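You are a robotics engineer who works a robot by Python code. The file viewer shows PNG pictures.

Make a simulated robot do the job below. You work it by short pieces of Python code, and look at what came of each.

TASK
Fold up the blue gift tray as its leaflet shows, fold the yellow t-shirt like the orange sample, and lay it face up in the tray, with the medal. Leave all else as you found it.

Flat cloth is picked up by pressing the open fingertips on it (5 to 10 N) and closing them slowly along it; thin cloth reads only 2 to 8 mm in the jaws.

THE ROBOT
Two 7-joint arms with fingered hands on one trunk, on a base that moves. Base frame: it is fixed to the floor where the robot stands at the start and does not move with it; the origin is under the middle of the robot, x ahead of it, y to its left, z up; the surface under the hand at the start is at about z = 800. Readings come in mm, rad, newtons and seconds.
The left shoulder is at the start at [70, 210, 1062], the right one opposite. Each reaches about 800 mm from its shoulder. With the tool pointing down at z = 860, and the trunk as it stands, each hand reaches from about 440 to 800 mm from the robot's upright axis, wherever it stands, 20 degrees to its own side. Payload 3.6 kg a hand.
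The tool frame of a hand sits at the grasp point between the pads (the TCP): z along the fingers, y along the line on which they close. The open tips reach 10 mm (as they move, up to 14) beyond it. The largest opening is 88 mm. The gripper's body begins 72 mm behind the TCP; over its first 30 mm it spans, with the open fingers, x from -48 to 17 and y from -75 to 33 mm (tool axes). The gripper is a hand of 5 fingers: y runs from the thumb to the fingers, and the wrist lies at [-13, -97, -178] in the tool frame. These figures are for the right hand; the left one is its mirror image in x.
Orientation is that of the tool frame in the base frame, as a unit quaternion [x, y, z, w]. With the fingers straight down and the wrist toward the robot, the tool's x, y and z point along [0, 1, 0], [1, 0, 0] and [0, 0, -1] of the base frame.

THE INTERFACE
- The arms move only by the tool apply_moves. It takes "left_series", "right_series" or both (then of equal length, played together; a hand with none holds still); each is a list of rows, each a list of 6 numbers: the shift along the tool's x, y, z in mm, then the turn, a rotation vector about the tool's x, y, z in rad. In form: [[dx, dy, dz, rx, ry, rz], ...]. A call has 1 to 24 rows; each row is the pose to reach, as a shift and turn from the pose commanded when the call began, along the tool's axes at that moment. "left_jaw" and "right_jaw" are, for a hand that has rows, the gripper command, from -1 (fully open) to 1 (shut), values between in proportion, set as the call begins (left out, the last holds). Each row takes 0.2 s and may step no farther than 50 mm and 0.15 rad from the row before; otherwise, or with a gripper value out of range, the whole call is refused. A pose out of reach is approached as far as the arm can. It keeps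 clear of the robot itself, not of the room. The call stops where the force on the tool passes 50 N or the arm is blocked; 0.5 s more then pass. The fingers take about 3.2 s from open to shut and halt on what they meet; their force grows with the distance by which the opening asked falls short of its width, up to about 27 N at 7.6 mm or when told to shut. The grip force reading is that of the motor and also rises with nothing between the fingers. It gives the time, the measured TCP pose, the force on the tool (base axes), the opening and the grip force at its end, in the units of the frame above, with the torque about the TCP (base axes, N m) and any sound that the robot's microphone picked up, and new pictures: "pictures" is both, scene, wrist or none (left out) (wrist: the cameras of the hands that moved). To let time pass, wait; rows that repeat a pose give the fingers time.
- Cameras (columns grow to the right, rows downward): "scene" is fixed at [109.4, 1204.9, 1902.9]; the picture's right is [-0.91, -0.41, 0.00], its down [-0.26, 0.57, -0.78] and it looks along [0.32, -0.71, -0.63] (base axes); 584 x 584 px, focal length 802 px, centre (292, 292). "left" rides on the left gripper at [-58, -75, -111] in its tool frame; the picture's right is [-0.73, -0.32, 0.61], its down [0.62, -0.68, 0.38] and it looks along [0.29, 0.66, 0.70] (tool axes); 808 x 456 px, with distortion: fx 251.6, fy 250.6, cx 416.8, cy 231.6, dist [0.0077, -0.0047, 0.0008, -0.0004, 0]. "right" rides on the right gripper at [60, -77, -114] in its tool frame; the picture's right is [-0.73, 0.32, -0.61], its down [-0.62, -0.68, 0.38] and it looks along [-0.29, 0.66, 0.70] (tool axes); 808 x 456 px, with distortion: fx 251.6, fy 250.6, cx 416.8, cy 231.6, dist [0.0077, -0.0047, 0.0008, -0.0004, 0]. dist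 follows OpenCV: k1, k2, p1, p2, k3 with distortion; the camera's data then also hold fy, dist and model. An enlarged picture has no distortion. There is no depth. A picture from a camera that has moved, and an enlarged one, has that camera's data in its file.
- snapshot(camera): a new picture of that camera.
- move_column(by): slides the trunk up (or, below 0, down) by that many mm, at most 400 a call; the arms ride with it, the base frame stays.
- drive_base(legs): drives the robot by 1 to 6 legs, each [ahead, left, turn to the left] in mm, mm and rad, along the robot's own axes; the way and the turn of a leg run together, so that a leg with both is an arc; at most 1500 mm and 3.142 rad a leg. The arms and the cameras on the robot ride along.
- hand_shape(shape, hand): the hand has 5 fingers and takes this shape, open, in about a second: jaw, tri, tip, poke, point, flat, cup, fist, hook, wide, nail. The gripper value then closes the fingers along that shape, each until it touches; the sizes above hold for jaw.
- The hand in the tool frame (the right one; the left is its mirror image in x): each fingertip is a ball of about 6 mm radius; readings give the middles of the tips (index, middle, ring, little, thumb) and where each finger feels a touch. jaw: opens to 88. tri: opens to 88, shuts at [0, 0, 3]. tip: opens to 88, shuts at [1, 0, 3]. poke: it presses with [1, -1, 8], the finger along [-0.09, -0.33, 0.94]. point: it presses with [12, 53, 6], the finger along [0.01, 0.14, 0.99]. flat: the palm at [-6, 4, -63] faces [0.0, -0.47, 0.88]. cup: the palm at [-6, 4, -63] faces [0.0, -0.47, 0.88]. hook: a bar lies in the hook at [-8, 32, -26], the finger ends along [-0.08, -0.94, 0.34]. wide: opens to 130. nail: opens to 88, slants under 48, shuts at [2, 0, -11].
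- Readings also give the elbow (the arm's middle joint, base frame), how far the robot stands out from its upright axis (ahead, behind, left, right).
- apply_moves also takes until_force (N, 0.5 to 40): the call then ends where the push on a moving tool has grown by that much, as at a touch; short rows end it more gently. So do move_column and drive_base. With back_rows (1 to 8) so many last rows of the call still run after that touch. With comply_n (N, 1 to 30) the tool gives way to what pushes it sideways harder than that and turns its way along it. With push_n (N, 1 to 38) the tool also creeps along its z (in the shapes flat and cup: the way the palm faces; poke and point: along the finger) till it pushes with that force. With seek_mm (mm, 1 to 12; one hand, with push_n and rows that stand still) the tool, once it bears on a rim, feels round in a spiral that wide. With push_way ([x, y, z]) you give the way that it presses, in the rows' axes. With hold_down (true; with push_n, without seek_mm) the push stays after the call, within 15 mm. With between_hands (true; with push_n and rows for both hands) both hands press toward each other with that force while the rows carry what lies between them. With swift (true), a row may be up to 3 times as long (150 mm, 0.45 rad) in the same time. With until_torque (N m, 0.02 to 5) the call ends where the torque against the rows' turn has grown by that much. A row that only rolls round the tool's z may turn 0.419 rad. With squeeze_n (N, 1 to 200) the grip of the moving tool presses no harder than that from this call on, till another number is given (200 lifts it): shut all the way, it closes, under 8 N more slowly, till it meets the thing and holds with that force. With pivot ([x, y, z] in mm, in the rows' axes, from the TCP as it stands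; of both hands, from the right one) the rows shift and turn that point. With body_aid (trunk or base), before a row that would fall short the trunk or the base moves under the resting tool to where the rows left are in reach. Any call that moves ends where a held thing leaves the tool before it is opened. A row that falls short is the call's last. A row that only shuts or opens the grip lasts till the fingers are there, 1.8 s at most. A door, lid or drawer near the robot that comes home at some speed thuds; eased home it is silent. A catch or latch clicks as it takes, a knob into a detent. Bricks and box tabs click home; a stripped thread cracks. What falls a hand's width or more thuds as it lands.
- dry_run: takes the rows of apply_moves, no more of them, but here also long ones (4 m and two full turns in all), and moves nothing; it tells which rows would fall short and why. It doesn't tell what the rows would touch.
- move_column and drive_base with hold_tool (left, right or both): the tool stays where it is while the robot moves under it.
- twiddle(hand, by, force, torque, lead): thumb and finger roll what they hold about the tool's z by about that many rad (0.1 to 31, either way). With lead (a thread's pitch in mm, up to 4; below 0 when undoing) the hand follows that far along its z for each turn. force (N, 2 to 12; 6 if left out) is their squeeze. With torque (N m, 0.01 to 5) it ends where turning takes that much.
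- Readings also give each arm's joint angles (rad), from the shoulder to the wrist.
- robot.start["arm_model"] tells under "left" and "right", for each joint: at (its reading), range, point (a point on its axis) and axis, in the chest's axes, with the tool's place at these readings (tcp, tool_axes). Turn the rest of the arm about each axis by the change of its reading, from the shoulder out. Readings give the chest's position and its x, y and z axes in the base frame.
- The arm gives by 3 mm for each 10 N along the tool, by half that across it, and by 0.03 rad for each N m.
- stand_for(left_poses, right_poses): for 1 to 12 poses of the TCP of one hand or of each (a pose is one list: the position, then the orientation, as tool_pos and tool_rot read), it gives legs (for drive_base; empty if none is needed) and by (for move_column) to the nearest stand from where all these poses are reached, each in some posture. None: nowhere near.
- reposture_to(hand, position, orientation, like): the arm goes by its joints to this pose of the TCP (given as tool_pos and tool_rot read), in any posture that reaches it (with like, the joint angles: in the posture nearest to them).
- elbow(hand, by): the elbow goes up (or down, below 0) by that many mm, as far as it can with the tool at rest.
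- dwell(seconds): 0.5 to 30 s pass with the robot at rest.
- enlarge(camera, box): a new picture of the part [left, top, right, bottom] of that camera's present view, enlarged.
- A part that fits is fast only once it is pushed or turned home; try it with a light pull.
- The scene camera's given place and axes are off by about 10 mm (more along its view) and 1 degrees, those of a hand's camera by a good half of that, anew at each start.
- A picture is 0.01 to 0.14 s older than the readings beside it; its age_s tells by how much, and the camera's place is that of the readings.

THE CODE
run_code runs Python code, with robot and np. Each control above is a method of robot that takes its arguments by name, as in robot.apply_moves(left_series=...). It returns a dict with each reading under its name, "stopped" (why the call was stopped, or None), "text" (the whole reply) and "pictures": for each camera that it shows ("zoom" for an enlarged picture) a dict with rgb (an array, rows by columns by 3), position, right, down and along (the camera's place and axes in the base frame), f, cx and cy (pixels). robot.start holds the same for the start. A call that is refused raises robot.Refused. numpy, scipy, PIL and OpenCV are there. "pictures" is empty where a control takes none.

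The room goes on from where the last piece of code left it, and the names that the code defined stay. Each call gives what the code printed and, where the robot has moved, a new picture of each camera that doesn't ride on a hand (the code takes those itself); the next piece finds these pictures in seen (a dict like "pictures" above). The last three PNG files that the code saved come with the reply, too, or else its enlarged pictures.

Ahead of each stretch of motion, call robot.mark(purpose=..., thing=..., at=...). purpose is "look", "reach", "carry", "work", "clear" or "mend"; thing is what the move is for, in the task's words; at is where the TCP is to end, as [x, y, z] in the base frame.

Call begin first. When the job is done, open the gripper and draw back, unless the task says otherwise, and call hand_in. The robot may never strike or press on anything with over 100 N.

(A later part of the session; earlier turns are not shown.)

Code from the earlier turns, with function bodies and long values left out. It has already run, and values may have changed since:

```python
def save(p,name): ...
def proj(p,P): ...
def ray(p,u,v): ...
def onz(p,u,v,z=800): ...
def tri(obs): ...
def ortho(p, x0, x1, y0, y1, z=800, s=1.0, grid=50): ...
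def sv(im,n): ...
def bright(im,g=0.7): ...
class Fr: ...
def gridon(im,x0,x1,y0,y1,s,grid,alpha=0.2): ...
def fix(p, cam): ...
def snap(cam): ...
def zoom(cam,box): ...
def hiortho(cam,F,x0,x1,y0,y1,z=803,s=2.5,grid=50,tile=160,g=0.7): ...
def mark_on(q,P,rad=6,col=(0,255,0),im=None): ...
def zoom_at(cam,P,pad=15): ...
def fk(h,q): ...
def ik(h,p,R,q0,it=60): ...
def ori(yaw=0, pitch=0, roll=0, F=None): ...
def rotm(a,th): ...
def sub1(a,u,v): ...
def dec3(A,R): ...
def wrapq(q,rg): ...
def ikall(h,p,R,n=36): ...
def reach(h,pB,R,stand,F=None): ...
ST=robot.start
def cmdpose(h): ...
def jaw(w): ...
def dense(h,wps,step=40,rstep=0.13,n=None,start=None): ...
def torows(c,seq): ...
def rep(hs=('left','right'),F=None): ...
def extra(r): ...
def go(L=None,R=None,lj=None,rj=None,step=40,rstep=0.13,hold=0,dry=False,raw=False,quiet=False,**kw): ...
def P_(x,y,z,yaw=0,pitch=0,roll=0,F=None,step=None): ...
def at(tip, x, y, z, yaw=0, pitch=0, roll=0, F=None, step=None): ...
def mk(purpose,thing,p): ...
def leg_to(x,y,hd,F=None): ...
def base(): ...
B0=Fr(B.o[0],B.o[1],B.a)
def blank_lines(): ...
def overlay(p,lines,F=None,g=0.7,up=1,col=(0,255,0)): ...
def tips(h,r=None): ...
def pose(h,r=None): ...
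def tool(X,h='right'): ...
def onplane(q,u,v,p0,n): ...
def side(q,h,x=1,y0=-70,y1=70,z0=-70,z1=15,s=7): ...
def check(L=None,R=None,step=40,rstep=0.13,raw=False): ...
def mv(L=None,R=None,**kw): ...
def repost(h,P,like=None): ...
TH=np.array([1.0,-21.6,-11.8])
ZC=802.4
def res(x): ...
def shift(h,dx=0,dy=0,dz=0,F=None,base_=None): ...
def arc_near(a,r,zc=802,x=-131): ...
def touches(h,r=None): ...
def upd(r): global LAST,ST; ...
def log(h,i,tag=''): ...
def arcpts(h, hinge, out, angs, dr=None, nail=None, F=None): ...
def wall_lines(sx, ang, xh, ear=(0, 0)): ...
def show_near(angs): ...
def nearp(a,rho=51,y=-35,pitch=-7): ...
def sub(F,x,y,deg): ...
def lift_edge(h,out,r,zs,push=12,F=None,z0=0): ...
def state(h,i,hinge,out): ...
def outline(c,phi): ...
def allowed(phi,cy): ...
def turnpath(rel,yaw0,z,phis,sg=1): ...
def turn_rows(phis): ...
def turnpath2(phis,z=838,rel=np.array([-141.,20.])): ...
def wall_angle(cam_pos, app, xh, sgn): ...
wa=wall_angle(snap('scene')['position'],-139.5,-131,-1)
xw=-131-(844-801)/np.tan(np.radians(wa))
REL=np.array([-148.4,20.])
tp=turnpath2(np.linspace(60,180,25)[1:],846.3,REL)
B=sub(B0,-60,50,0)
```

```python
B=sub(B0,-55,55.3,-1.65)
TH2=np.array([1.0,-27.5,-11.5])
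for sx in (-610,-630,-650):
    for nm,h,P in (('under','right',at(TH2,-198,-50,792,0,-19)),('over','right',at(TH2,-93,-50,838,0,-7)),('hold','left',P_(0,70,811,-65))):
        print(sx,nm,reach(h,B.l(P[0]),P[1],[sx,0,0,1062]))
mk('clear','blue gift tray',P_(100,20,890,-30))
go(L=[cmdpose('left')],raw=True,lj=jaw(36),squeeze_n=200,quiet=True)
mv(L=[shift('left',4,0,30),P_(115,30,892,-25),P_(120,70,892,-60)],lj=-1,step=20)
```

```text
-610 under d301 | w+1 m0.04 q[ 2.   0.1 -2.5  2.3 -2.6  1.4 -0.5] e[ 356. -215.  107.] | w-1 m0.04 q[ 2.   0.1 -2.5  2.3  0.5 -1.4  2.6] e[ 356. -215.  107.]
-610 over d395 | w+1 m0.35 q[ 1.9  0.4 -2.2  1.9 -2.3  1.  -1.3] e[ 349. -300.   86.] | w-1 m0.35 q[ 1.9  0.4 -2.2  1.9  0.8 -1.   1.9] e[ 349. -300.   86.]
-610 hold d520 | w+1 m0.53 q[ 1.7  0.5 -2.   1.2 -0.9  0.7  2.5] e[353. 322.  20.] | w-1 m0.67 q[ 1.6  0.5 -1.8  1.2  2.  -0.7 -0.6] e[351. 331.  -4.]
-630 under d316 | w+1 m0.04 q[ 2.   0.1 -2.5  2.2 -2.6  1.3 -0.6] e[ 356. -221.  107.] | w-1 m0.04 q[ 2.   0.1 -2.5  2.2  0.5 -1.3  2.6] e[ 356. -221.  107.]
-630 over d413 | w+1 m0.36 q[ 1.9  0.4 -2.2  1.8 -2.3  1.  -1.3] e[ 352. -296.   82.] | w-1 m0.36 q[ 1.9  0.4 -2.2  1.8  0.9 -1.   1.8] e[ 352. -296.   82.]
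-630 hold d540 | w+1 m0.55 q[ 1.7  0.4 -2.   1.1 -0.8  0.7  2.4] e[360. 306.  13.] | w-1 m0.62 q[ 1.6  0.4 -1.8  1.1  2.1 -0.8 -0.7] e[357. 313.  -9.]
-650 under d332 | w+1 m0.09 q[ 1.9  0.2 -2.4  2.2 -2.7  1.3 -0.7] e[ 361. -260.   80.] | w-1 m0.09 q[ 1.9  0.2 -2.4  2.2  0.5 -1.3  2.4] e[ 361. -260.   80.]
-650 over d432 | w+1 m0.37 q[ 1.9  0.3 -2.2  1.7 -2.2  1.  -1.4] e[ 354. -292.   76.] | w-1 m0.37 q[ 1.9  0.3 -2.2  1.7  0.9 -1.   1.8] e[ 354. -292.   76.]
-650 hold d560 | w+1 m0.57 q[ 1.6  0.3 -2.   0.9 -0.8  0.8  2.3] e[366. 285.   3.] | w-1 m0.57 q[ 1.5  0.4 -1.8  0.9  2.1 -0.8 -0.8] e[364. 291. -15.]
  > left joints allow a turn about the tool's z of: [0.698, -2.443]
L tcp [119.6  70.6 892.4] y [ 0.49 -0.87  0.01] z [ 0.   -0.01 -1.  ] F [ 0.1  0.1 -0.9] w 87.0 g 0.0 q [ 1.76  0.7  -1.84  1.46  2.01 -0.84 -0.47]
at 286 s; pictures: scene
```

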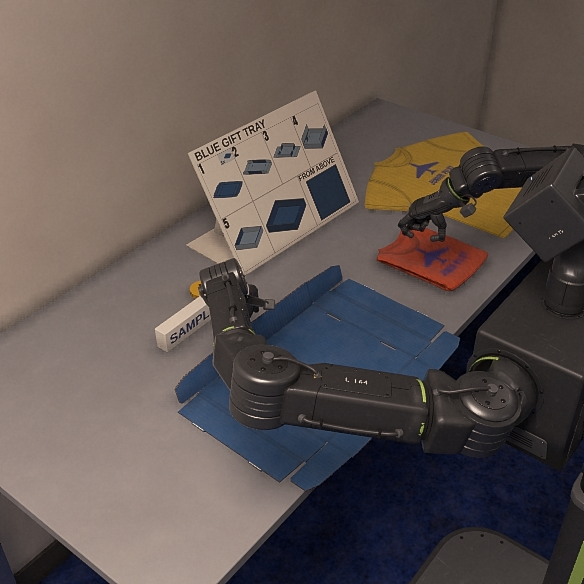

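```python
mk('reach','blue gift tray second long wall',at(TH2,-215,-50,792,10,-19))
r=upd(robot.drive_base(legs=[leg_to(-648,0,0)]));extra(r);base();rep()
for yaw in (0,10,20):
  for y in (-50,-90):
    print(yaw,y,check(L=[P_(-10,70,820,-65)],R=[at(TH2,-215,y,850,yaw,-12),at(TH2,-215,y,792,yaw,-19)]))
sv(hiortho('scene',B,-240,240,-300,300,z=ZC,s=2,tile=240),'a.png')
```

```text
base [-641.    -0.8] 0.1 chest z 1061.7 t 287.6
L tcp [-49.1 122.8 893. ] y [ 0.47 -0.88  0.01] z [ 0. -0. -1.] F [1.  0.9 0.1] w 87.0 g 0.0 q [ 1.76  0.7  -1.84  1.46  2.01 -0.84 -0.47]
R tcp [-202.1 -250.4  949.1] y [0.94 0.34 0.  ] z [-0.  0. -1.] F [0.5 0.1 0.2] w 32.6 g 0.0 q [ 2.16  1.39 -1.95  2.3   1.42 -1.11  0.63]
0 -50 (True, 'every row is in reach')
0 -90 (True, 'every row is in reach')
10 -50 (True, 'every row is in reach')
10 -90 (True, 'every row is in reach')
20 -50 (True, 'every row is in reach')
20 -90 (True, 'every row is in reach')
at 288 s; pictures: scene, a.png
```

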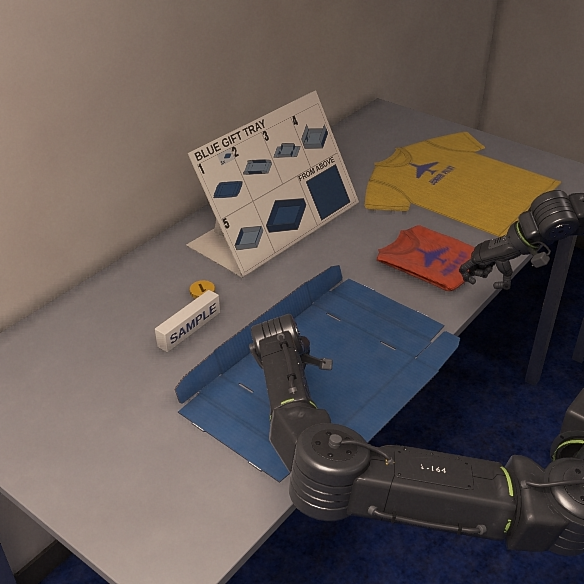

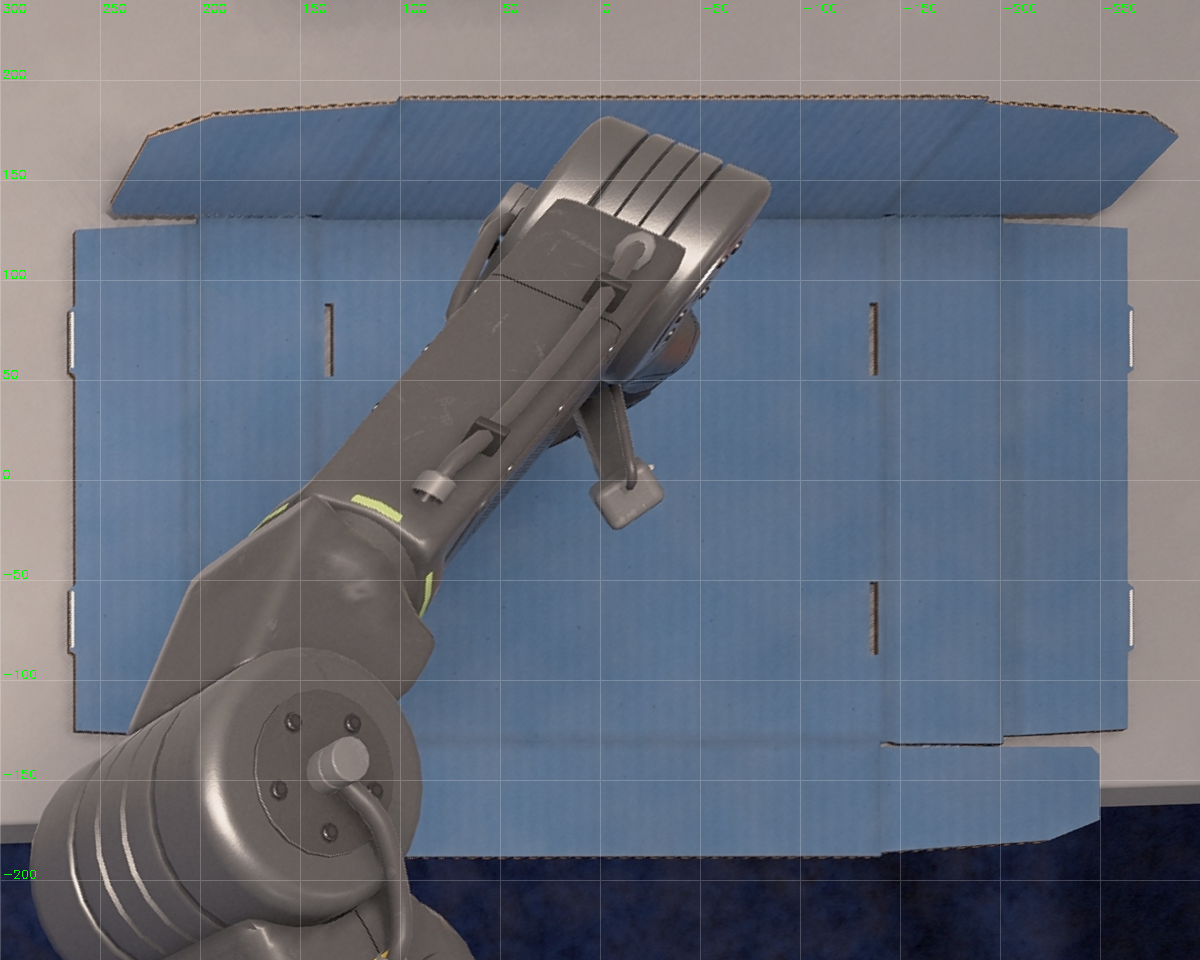

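```python
B=sub(B,0.5,-0.5,0)
Lw=[P_(-25,70,816,-65)];Rw=[at(TH2,-222,-70,850,8,-12),at(TH2,-212,-50,800,5,-22),at(TH2,-206,-50,790,5,-22)]
mk('reach','blue gift tray second long wall',Rw[-1])
mv(L=Lw,R=Rw,rj=jaw(43),step=22)
go(L=[cmdpose('left')]*6,raw=True,push_n=27,hold_down=True,quiet=True);rep(('left',))
print(ST['right_fingertips'],B.l(tips('right'))[[0,4]].round(1))
T=tips('right')[[0,4]]
sv(bright(zoom_at('right',T,60)['rgb'],.6),'b.png')
q=zoom_at('scene',T,20);sv(mark_on(q,T),'c.png')
```

```text
> left joints allow a turn about the tool's z of: [0.698, -0.349]
  > right joints allow a turn about the tool's z of: [0.524, -1.571]
L tcp [-23.8  69.8 815.9] y [ 0.43 -0.91 -0.  ] z [-0.01 -0.   -1.  ] F [0.7 0.7 0. ] w 87.0 g 0.0 q [ 1.58  0.49 -1.82  1.23  2.   -0.77 -0.58]
R tcp [-175.6  -47.8  789.3] y [0.92 0.08 0.37] z [ 0.37  0.03 -0.93] F [0.5 0.9 2. ] w 43.2 g 0.1 q [ 1.87  0.26 -2.44  2.27  0.3  -1.42  2.4 ]
L tcp [-23.5  70.1 810.1] y [ 0.43 -0.9   0.03] z [ 0.02 -0.03 -1.  ] F [-2.4  5.9 28. ] w 84.3 g 0.1 q [ 1.54  0.49 -1.79  1.23  2.   -0.74 -0.61]
[[0.6, 27.3, -10.8], [-7.4, -3.0, -38.8], [-21.2, -6.3, -45.9], [-30.8, -6.7, -52.4], [-0.4, -28.7, -11.9]] [[-155.9  -45.2  809.6]
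 [-207.9  -51.   789.7]]
at 292 s; pictures: scene, b.png, c.png
```

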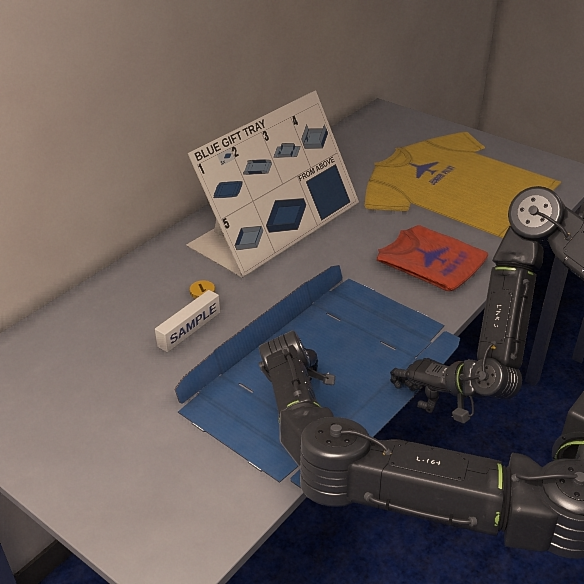

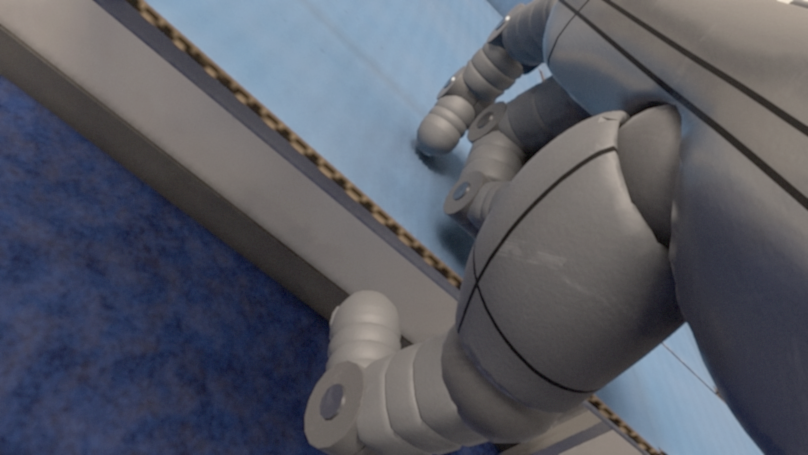

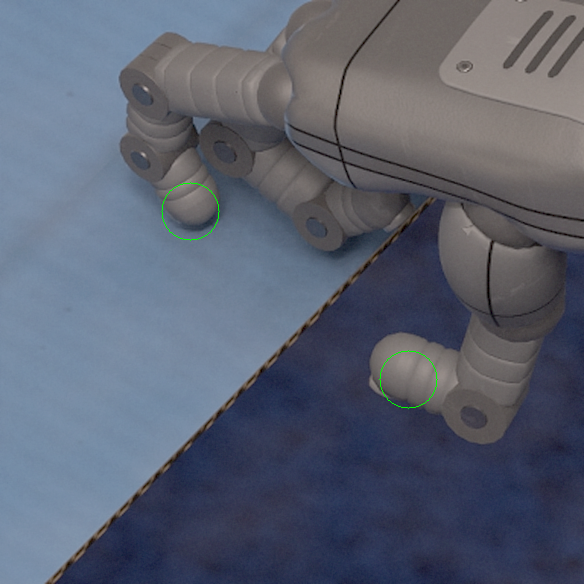

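```python
TH2=np.array([0,-28.3,-11.9])
def nearp(a,rho=51.5,y=-50):
    pitch=np.interp(a,[0,25,95],[-21.5,-20,-8]);ar=np.radians(a)
    return at(TH2,-131-rho*np.cos(ar),y,801.2+rho*np.sin(ar),5,pitch)
Rw=[at(TH2,-195,-50,790.5,5,-21.5)]+[nearp(a) for a in (-11,-4,4,12,20,28,36,44,52,60)]
mk('work','blue gift tray second long wall',nearp(130))
mv(R=Rw,step=8,quiet=True);log('right',4,'60')
if touches('right'):
    mv(R=[nearp(a,52) for a in range(68,133,8)],step=9,quiet=True,hold=8);log('right',4,'132')
    go(R=[nearp(a,53) for a in (120,106,92,78,64,56)],step=14,quiet=True);log('right',4,'back')
sv(hiortho('scene',B,-240,240,-300,300,z=ZC,s=2,tile=240),'a.png')
sv(bright(snap('right')['rgb'],.6),'b.png')
```

```text
60 tip [-156.2  -50.5  844.9] tool [0.3, -26.5, -11.9] F [-3.9 -0.3 -4.3] other F [-0.9  5.6 28.4] ['right_touch: [-, -, -, -, [-0.2, -23.2, -13.1]]'] None
132 tip [-97.3 -46.7 843.4] tool [2.2, -28.6, -11.7] F [-5.8  0.5  7.3] other F [ 5.   2.8 25.3] ['right_touch: [-, -, -, -, [-1.5, -25.7, -4.3]]'] None
back tip [-160.4  -50.7  844.5] tool [0.0, -27.9, -12.3] F [0.2 0.6 0.5] other F [ 4.5  0.8 26.9] [] None
at 309 s; pictures: scene, a.png, b.png
```

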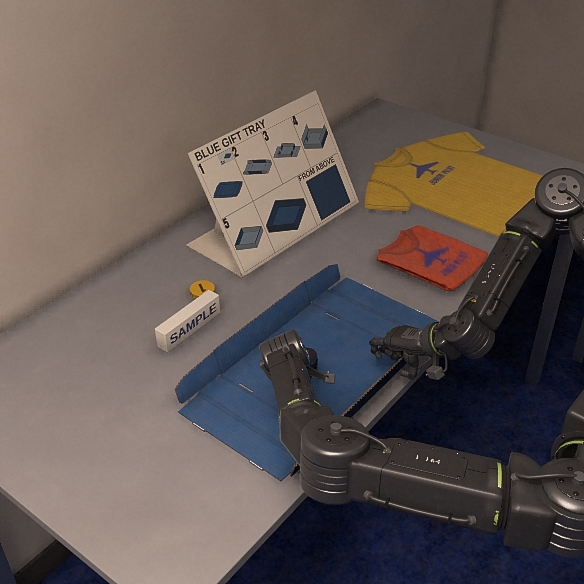

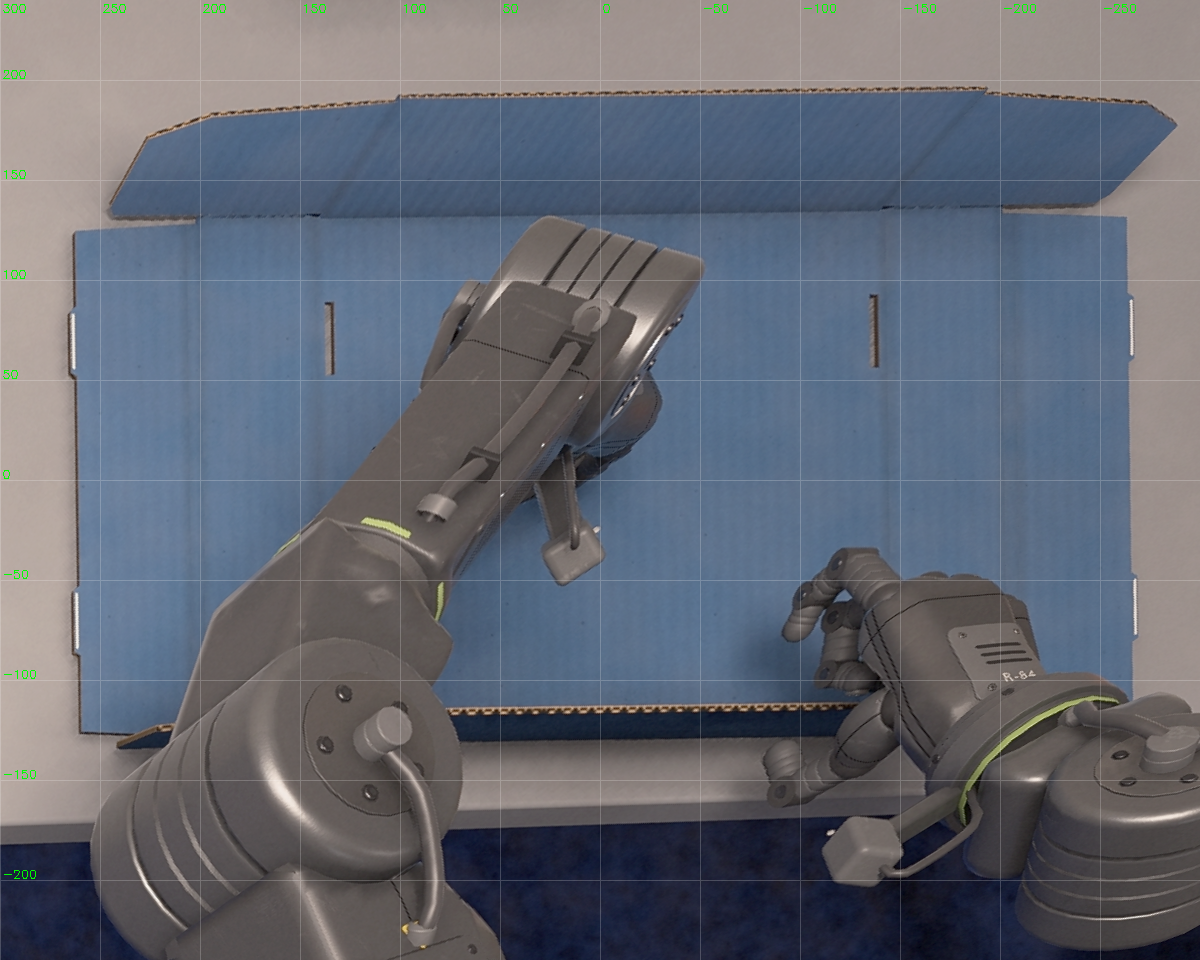

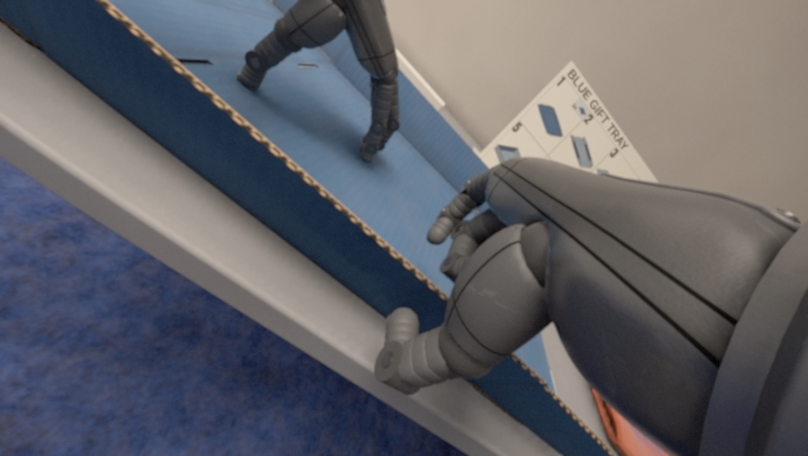

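```python
B=sub(B,2.2,0,0.8)
cp=snap('scene')['position'];print(wall_angle(cp,-116.5,-131,-1),wall_angle(cp,191,131,1))
IXO=np.array([0,47.4,1.9]);THO=np.array([0.3,-49.5,1.3])
def earpt(sx,sy,al,be,s,h,off=0):
    al,be=np.radians([al,be]);u=np.array([sx*np.cos(al),0,np.sin(al)]);n=np.array([-sx*np.sin(al),0,np.cos(al)]);y=np.array([0,sy,0.])
    return np.array([sx*131,sy*140,801.2])+h*u+s*(np.cos(be)*y+np.sin(be)*n)-off*(-np.sin(be)*y+np.cos(be)*n)
def box_lines(al=(68,68),be=(0,0,0,0),ga=(0,0),th=(0,0)):
    # al: far, near; be: far-left, near-left, far-right, near-right; ga, th: left, right
    Ls=[]
    for i,sx in enumerate((1,-1)):
        Ls.append([earpt(sx,1,al[i],0,0,0),earpt(sx,1,al[i],0,0,57.5),earpt(sx,-1,al[i],0,0,57.5),earpt(sx,-1,al[i],0,0,0)])
        for j,sy in enumerate((1,-1)):
            Ls.append([earpt(sx,sy,al[i],be[2*j+i],s,h) for s,h in ((0,55),(84,49.5),(109,40),(109,6),(105,2.5),(0,2.5))])
            Ls.append([(52*sx,136.2*sy,ZC),(88*sx,136.2*sy,ZC)])
    for j,sy in enumerate((1,-1)):
        d=lambda a:np.array([0,sy*np.cos(np.radians(a)),np.sin(np.radians(a))]);H=np.array([0,sy*141.5,801.2]);X=np.array([1.,0,0])
        A=H+59.5*d(ga[j]);C=A+6*d(ga[j]+th[j]/2);E=C+55.5*d(ga[j]+th[j])
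        Ls.append([H+132*X,A+132*X,A-132*X,H-132*X]);Ls.append([C+128*X,E+125*X,E-125*X,C-128*X])
    return [np.array(l,float) for l in Ls]
Rw=[shift('right',-3,0,22),P_(-120,-70,900,8,-4),at(IXO,45,-205,895,25,0)]
mk('reach','blue gift tray right ears',at(IXO,168,-208,890,25,0))
mv(R=Rw,rj=-1,step=25)
r=upd(robot.drive_base(legs=[leg_to(-522,0,0)],hold_tool='left'));extra(r);base();rep()
sv(overlay(zoom('scene',[160,230,470,500]),box_lines((67,70)),up=2),'a.png')
sv(overlay(snap('right'),box_lines((67,70)),up=1.5),'b.png')
```

```text
75.75 73.25
  > left_touch: [-, [6.7, 52.7, 8.7], -, -, [-2.7, -54.3, 6.9]]
  > right joints allow a turn about the tool's z of: [1.745, -0.873]
R tcp [   2.  -225.2  897.4] y [0.9  0.43 0.  ] z [ 0.  0. -1.] F [ 0.2 -0.3 -1. ] w 85.7 g 0.0 q [ 1.88  0.77 -2.03  1.38  1.76 -0.74  0.13]
  > left_touch: [-, [6.5, 52.5, 10.4], -, -, [-1.7, -53.2, 6.3]]
base [-512.2    3.8] 0.2 chest z 1062.9 t 318.9
L tcp [-23.3  68.8 810.6] y [ 0.41 -0.91  0.03] z [ 0.02 -0.02 -1.  ] F [-4.6  1.8 27.1] w 75.8 g 0.0 q [ 1.71  0.73 -2.    1.86  1.62 -0.55 -0.08]
R tcp [ 129.6 -224.3  897.6] y [0.9  0.44 0.  ] z [ 0.  0. -1.] F [-0.1 -0.1 -0.6] w 85.7 g 0.1 q [ 1.87  0.77 -2.02  1.38  1.76 -0.74  0.13]
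at 321 s; pictures: scene, a.png, b.png
```

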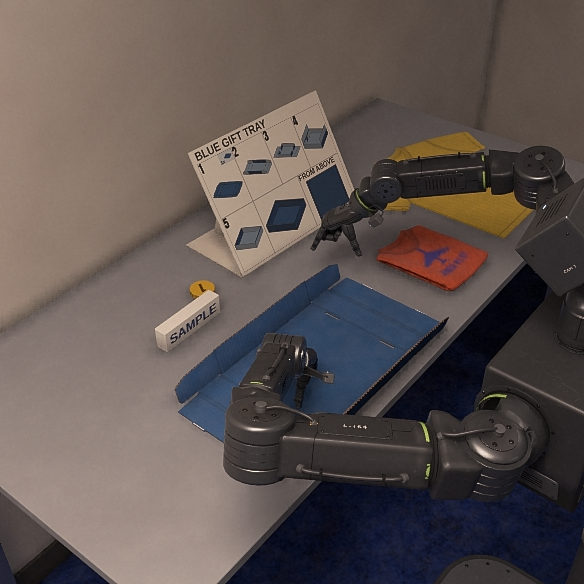

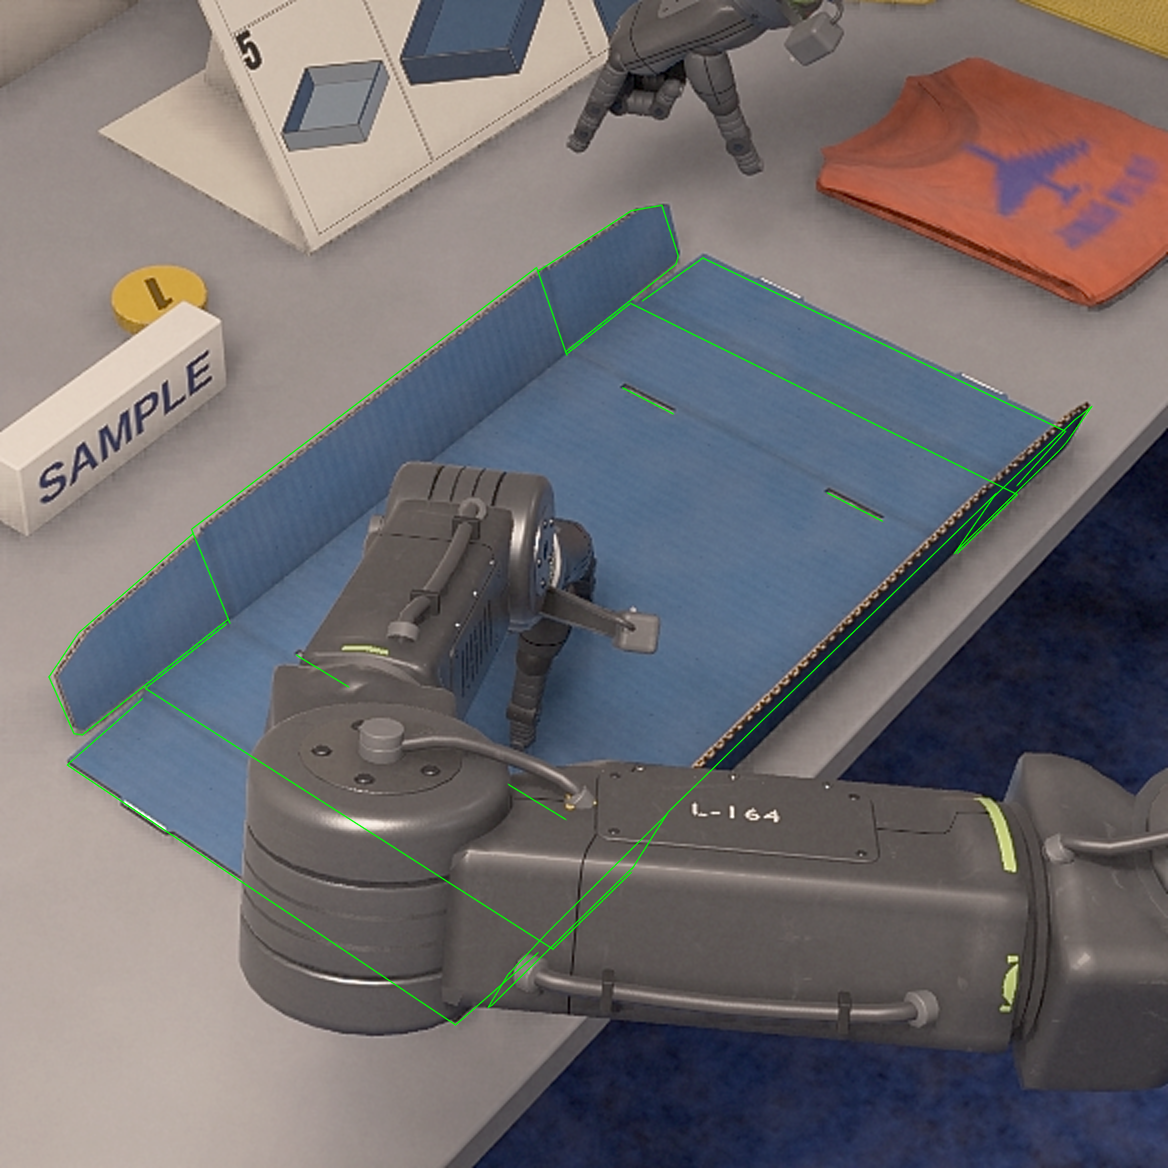

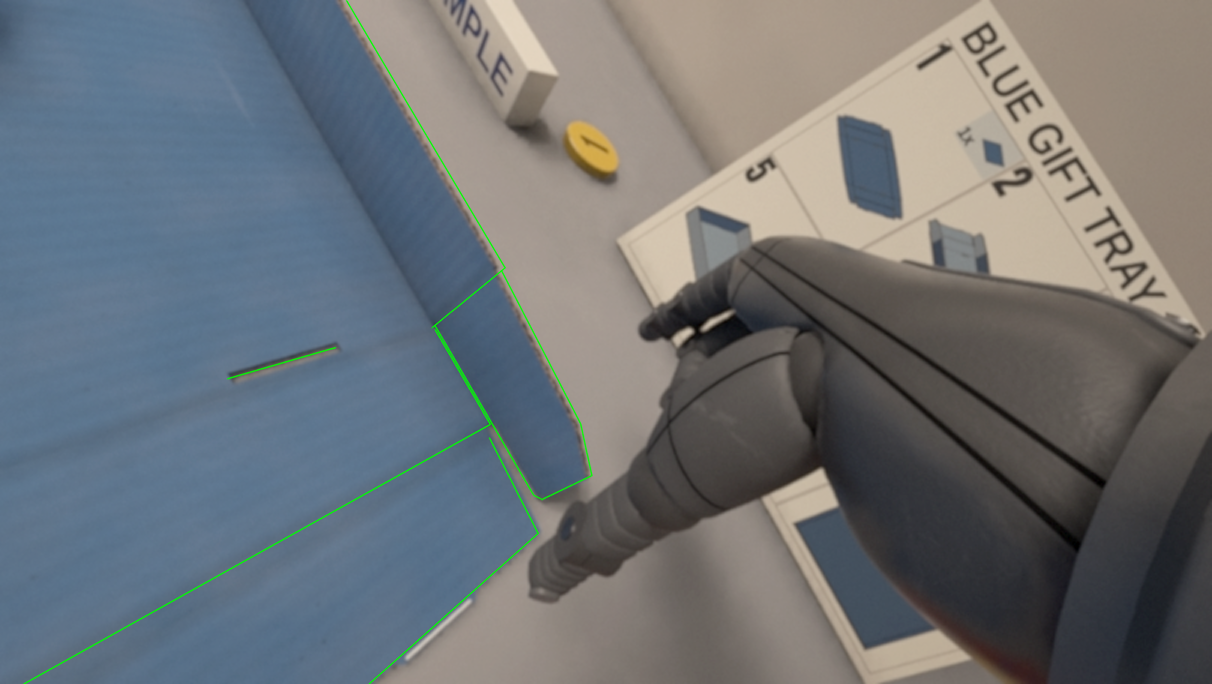

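```python
def earpath(tip,sx,sy,al,yaw,bes,s=68,h=38):
    o=[]
    for i,b in enumerate(bes):
        y=yaw[i] if np.ndim(yaw) else yaw
        o.append(at(tip,*earpt(sx,sy,al,b,s,h,7.5),y,0))
    return o
bes=[-14]+list(range(0,131,13))
ep=earpath(IXO,1,-1,70,np.interp(bes,[0,130],[25,35]),bes)
pre=(ep[0][0]+[0,0,30],ep[0][1])
mk('work','blue gift tray far right ear',ep[-1])
mv(R=[pre]+ep,step=15,hold=2,quiet=True);log('right',0,'in')
sv(overlay(zoom('scene',[270,230,470,400]),box_lines((70,74),(0,0,130,0)),up=1.5),'a.png')
bk=earpath(IXO,1,-1,70,35,[112,94,76,58,46])
mk('clear','blue gift tray far right ear',bk[-1])
mv(R=bk+[(bk[-1][0]+B.R@[-10,-8,45],bk[-1][1])],step=22,quiet=True);log('right',0,'out')
sv(overlay(zoom('scene',[270,230,470,400]),box_lines((70,74),(0,0,70,0)),up=1.5),'b.png')
```

```text
in tip [  86.8 -103.2  855.6] tool [1.1, 44.1, 2.9] F [-0.  -0.2 -0.6] other F [-1.8  2.5 26.8] ['right_touch: [[3.9, 49.9, 1.6], -, -, -, -]'] None
out tip [  94.2 -199.8  896.2] tool [0.1, 48.5, 1.9] F [ 0.5  0.2 -0.2] other F [-1.7  3.3 27.3] [] None
at 331 s; pictures: scene, a.png, b.png
```

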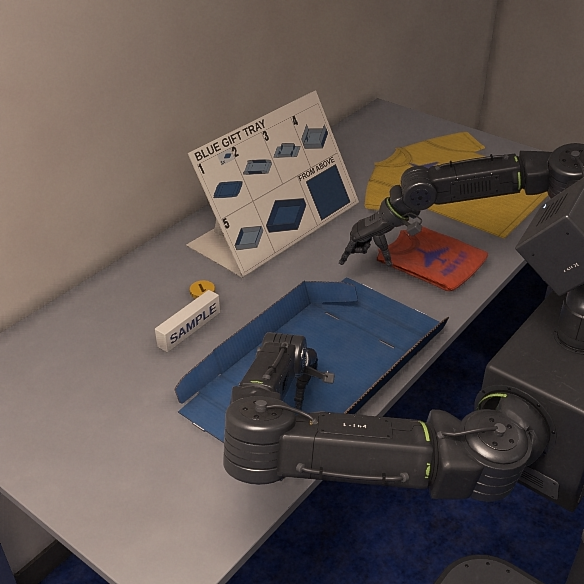

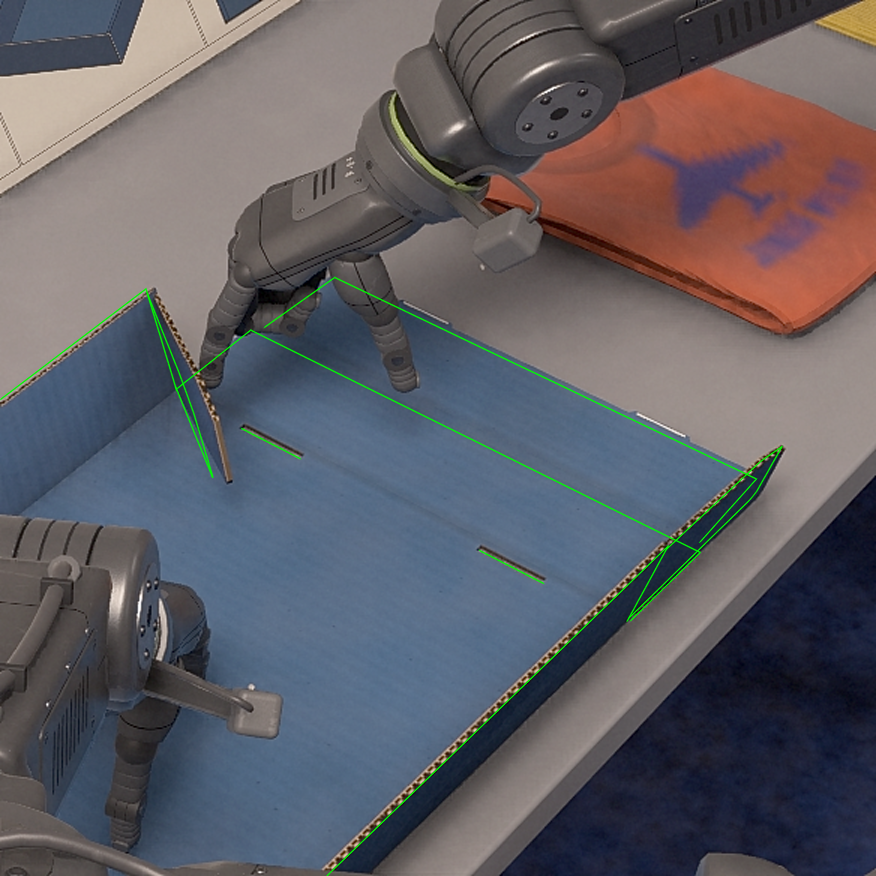

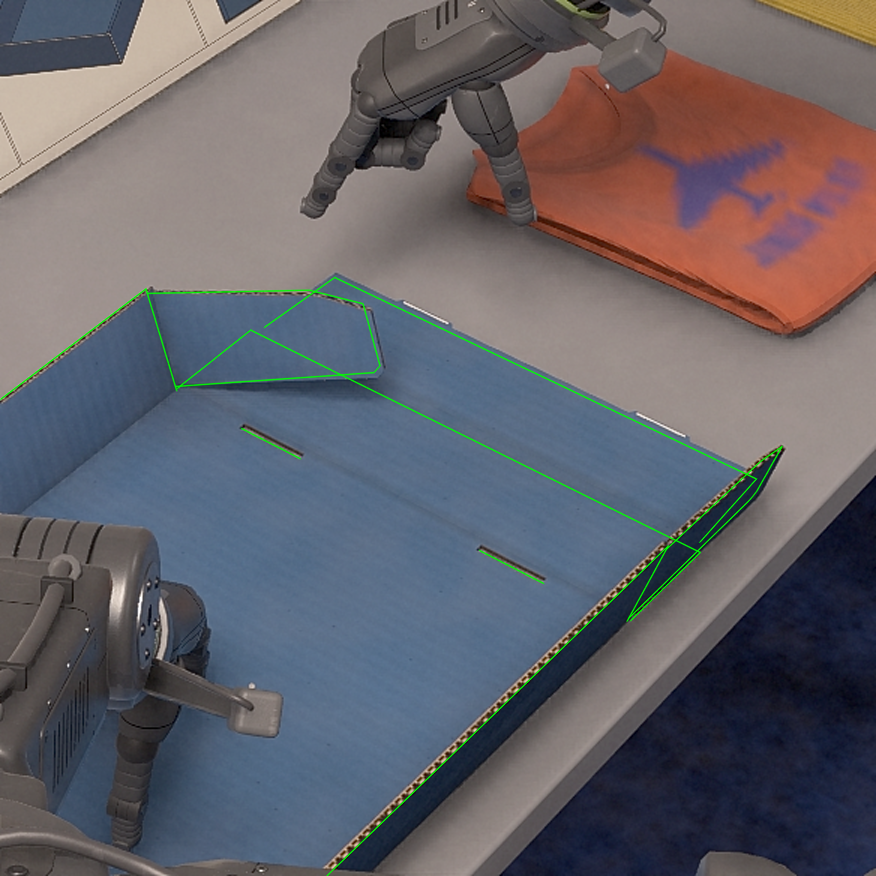

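```python
bes=[-16]+list(range(0,137,15))+[138]
ep=earpath(IXO,-1,-1,74,85,bes)
pre=(ep[0][0]+[0,0,45],ep[0][1])
mk('work','blue gift tray near right ear',ep[-1])
mv(R=[at(IXO,-60,-205,905,60,0),pre],step=35,quiet=True)
mv(R=ep,step=15,hold=2,quiet=True);log('right',0,'in')
sv(overlay(zoom('scene',[270,230,470,400]),box_lines((70,74),(0,0,70,135)),up=1.5),'a.png')
bk=earpath(IXO,-1,-1,74,85,[120,102,84,66,52])
mk('clear','blue gift tray near right ear',bk[-1])
mv(R=bk+[(bk[-1][0]+B.R@[5,-6,55],bk[-1][1])],step=22,quiet=True);log('right',0,'out')
sv(overlay(zoom('scene',[270,230,470,400]),box_lines((70,74),(0,0,70,75)),up=1.5),'b.png')
```

```text
in tip [-90.7 -91.2 852.3] tool [-0.4, 51.1, 1.1] F [ 0.9 -0.4 -0.2] other F [-3.5  3.2 27. ] ['right_touch: [[2.4, 57.1, 5.4], -, -, -, -]'] None
out tip [ -89.2 -192.   906.4] tool [0.6, 48.2, 2.0] F [ 0.5 -0.3 -0.8] other F [-2.4  3.  26.7] [] None
at 345 s; pictures: scene, a.png, b.png
```

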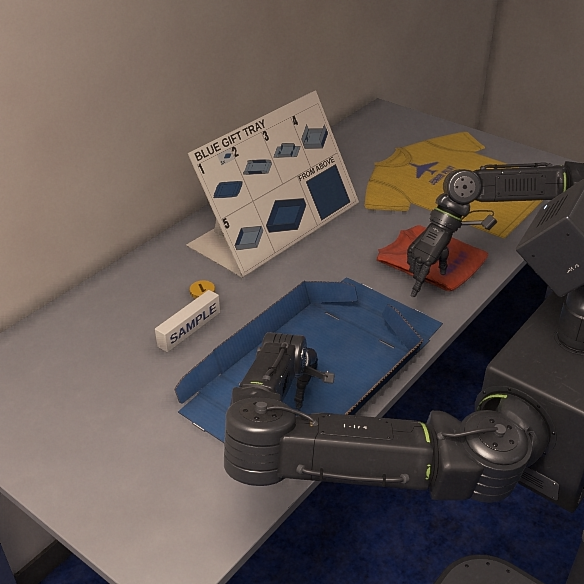

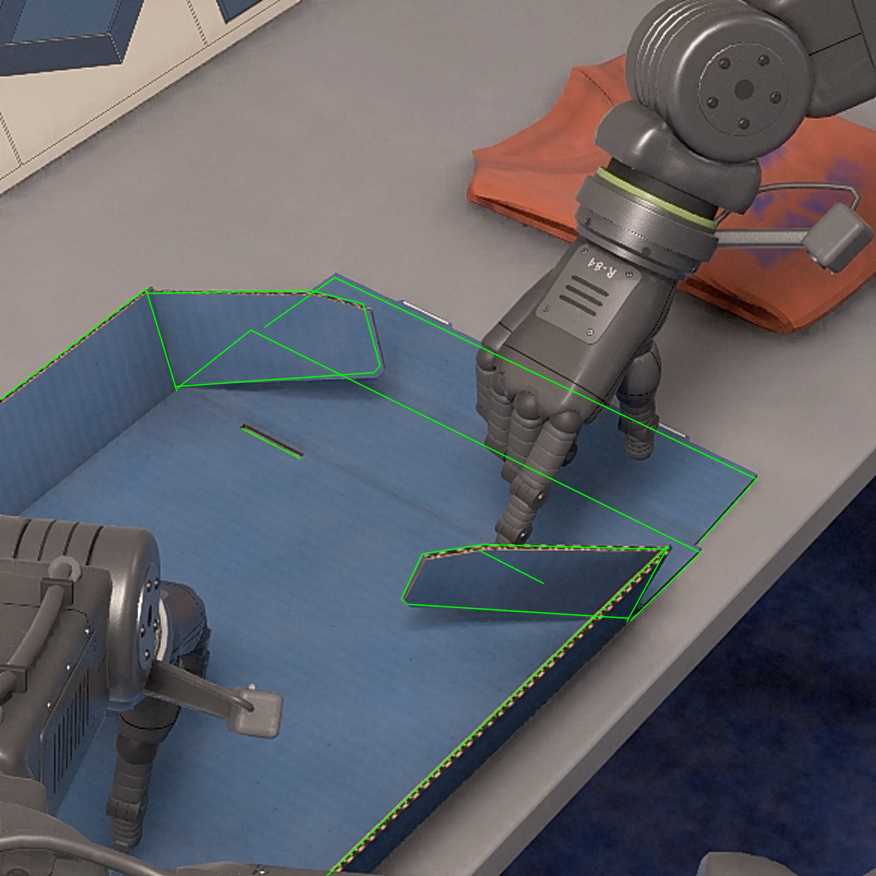

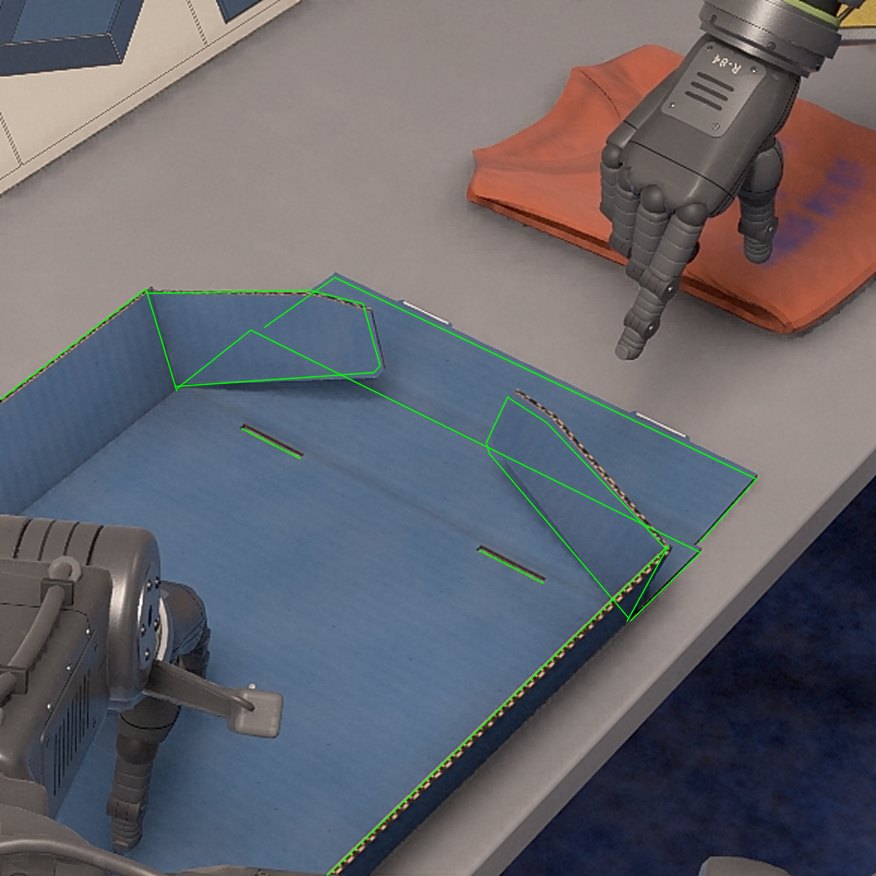

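```python
IXOL=IXO*[-1,1,1]
bes=[-14]+list(range(0,137,15))+[140]
epL=earpath(IXOL,1,1,70,-np.interp(bes,[0,130],[25,35]),bes);preL=(epL[0][0]+[0,0,50],epL[0][1])
Lw=[P_(-15,75,850,-62),P_(10,100,900,-52),P_(90,190,900,-35),preL]
Rw=[P_(-70,-190,905,84),P_(-35,-110,900,82),P_(-22,-68,870,80),P_(-20,-62,817,80)]
mk('reach','blue gift tray left ears',preL)
mv(L=Lw,R=Rw,step=25)
r=upd(robot.hand_shape(shape='nail',hand='left'));print(ST['left_fingertips'])
mk('work','blue gift tray',P_(-20,-62,810,80))
go(R=[cmdpose('right')]*7,raw=True,push_n=22,hold_down=True);print(ST['right_fingertips'])
sv(overlay(zoom('scene',[160,230,470,500]),box_lines((70,74),(0,0,70,72)),up=2),'a.png')
```

```text
> left joints allow a turn about the tool's z of: [1.047, -1.745]
  > right joints allow a turn about the tool's z of: [0.175, -1.222]
L tcp [124.  224.7 876.8] y [ 0.91 -0.42 -0.02] z [-0.02  0.02 -1.  ] F [0.4 0.7 0.2] w 79.2 g 0.0 q [ 1.84  0.76 -2.02  1.41  1.67 -0.74  0.21]
R tcp [-20.2 -62.2 816.9] y [ 0.17  0.99 -0.  ] z [-0. -0. -1.] F [ 0.4  0.5 -0.6] w 81.3 g 0.1 q [ 1.78  0.67 -2.07  1.76  2.07 -0.61 -0.63]
[[-0.7, 48.7, 2.0], [7.3, -1.9, -35.8], [21.0, -6.0, -41.9], [30.9, -7.2, -46.3], [-0.2, -50.1, 1.0]]
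  > right_touch: [[0.8, 50.6, 5.3], -, -, -, [0.2, -50.7, 4.5]]
  > right joints allow a turn about the tool's z of: [0.175, -1.396]
R tcp [-20.1 -61.9 807.7] y [0.17 0.99 0.01] z [ 0.    0.01 -1.  ] F [-0.6 -3.  23.1] w 86.4 g 0.0 q [ 1.75  0.66 -2.06  1.74  2.06 -0.59 -0.65]
[[-0.8, 49.3, 2.0], [-7.4, -3.0, -38.8], [-21.2, -6.3, -45.9], [-30.8, -6.7, -52.4], [0.1, -50.6, 1.6]]
at 354 s; pictures: scene, a.png
```

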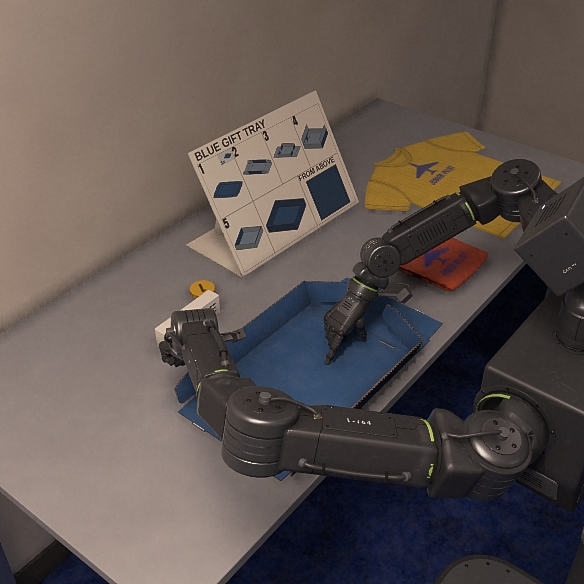

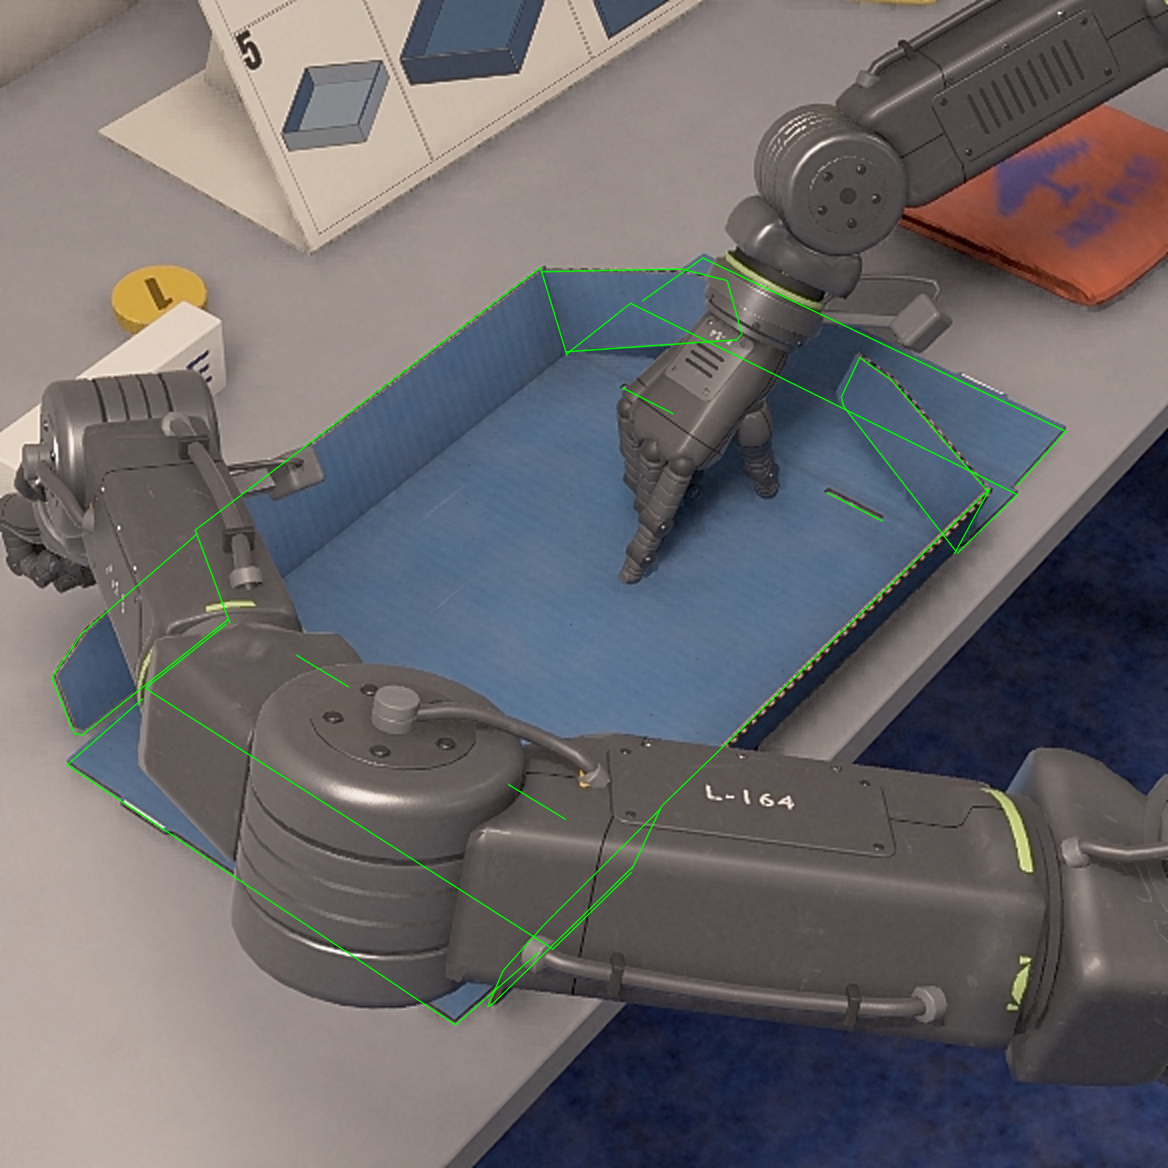

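```python
mk('work','blue gift tray far left ear',epL[-1])
mv(L=epL,step=15,hold=2,quiet=True);log('left',0,'in')
bk=earpath(IXOL,1,1,70,-35,[122,104,86,68,52])
bes=[-16]+list(range(0,137,15))+[138]
ep=earpath(IXOL,-1,1,74,-85,bes);pre=(ep[0][0]+[0,0,45],ep[0][1])
mk('reach','blue gift tray near left ear',pre)
mv(L=bk+[(bk[-1][0]+B.R@[-10,8,48],bk[-1][1]),at(IXOL,-40,205,908,-60,0),pre],step=26,quiet=True)
mk('work','blue gift tray near left ear',ep[-1])
mv(L=ep,step=15,hold=2,quiet=True);log('left',0,'in')
bk=earpath(IXOL,-1,1,74,-85,[120,102,84,66,52])
THL=TH*[-1,1,1]
mk('reach','blue gift tray left end wall',at(THL,0,274,830,-90,-7))
mv(L=bk+[(bk[-1][0]+B.R@[8,22,12],bk[-1][1]),P_(-35,262,860,-88,-4),at(THL,-5,275,835,-90,-7)],step=22,lj=jaw(32),hold=2)
print(ST['left_fingertips'])
sv(overlay(zoom('scene',[160,230,470,500]),box_lines((70,74),(73,72,70,72)),up=2),'a.png')
sv(hiortho('left',B,-150,150,50,330,z=ZC,s=3),'b.png')
sv(overlay(snap('right'),box_lines((70,74),(73,72,70,72)),up=1.5),'c.png')
```

```text
in tip [ 92.8  96.1 851.7] tool [-1.3, 41.0, 4.1] F [0.5 0.2 0.2] other F [ 0.9 -1.7 22. ] ['left_touch: [[-1.8, 46.1, 7.5], -, -, -, -]'] None
in tip [-93.5 102.4 849. ] tool [-0.7, 39.0, 4.5] F [1.3 2.2 0.6] other F [ 1.1 -1.4 22.4] ['left_touch: [[-4.3, 46.1, 2.6], -, -, -, -]'] None
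  > right_touch: [[1.8, 51.5, 5.8], -, -, -, [1.7, -56.3, 4.5]]
  > left joints allow a turn about the tool's z of: [0.524, -0.873]
L tcp [ -4.4 252.3 826. ] y [-0.   -0.99  0.12] z [ 0.   -0.12 -0.99] F [0.4 0.4 0.2] w 32.3 g 0.1 q [ 1.64  1.   -1.9   1.44  2.44 -1.09 -1.46]
[[-1.2, 21.7, -10.8], [7.8, -3.3, -39.7], [20.8, -4.7, -45.8], [30.0, -6.9, -52.1], [-0.6, -23.7, -10.9]]
at 379 s; pictures: scene, a.png, b.png, c.png
```

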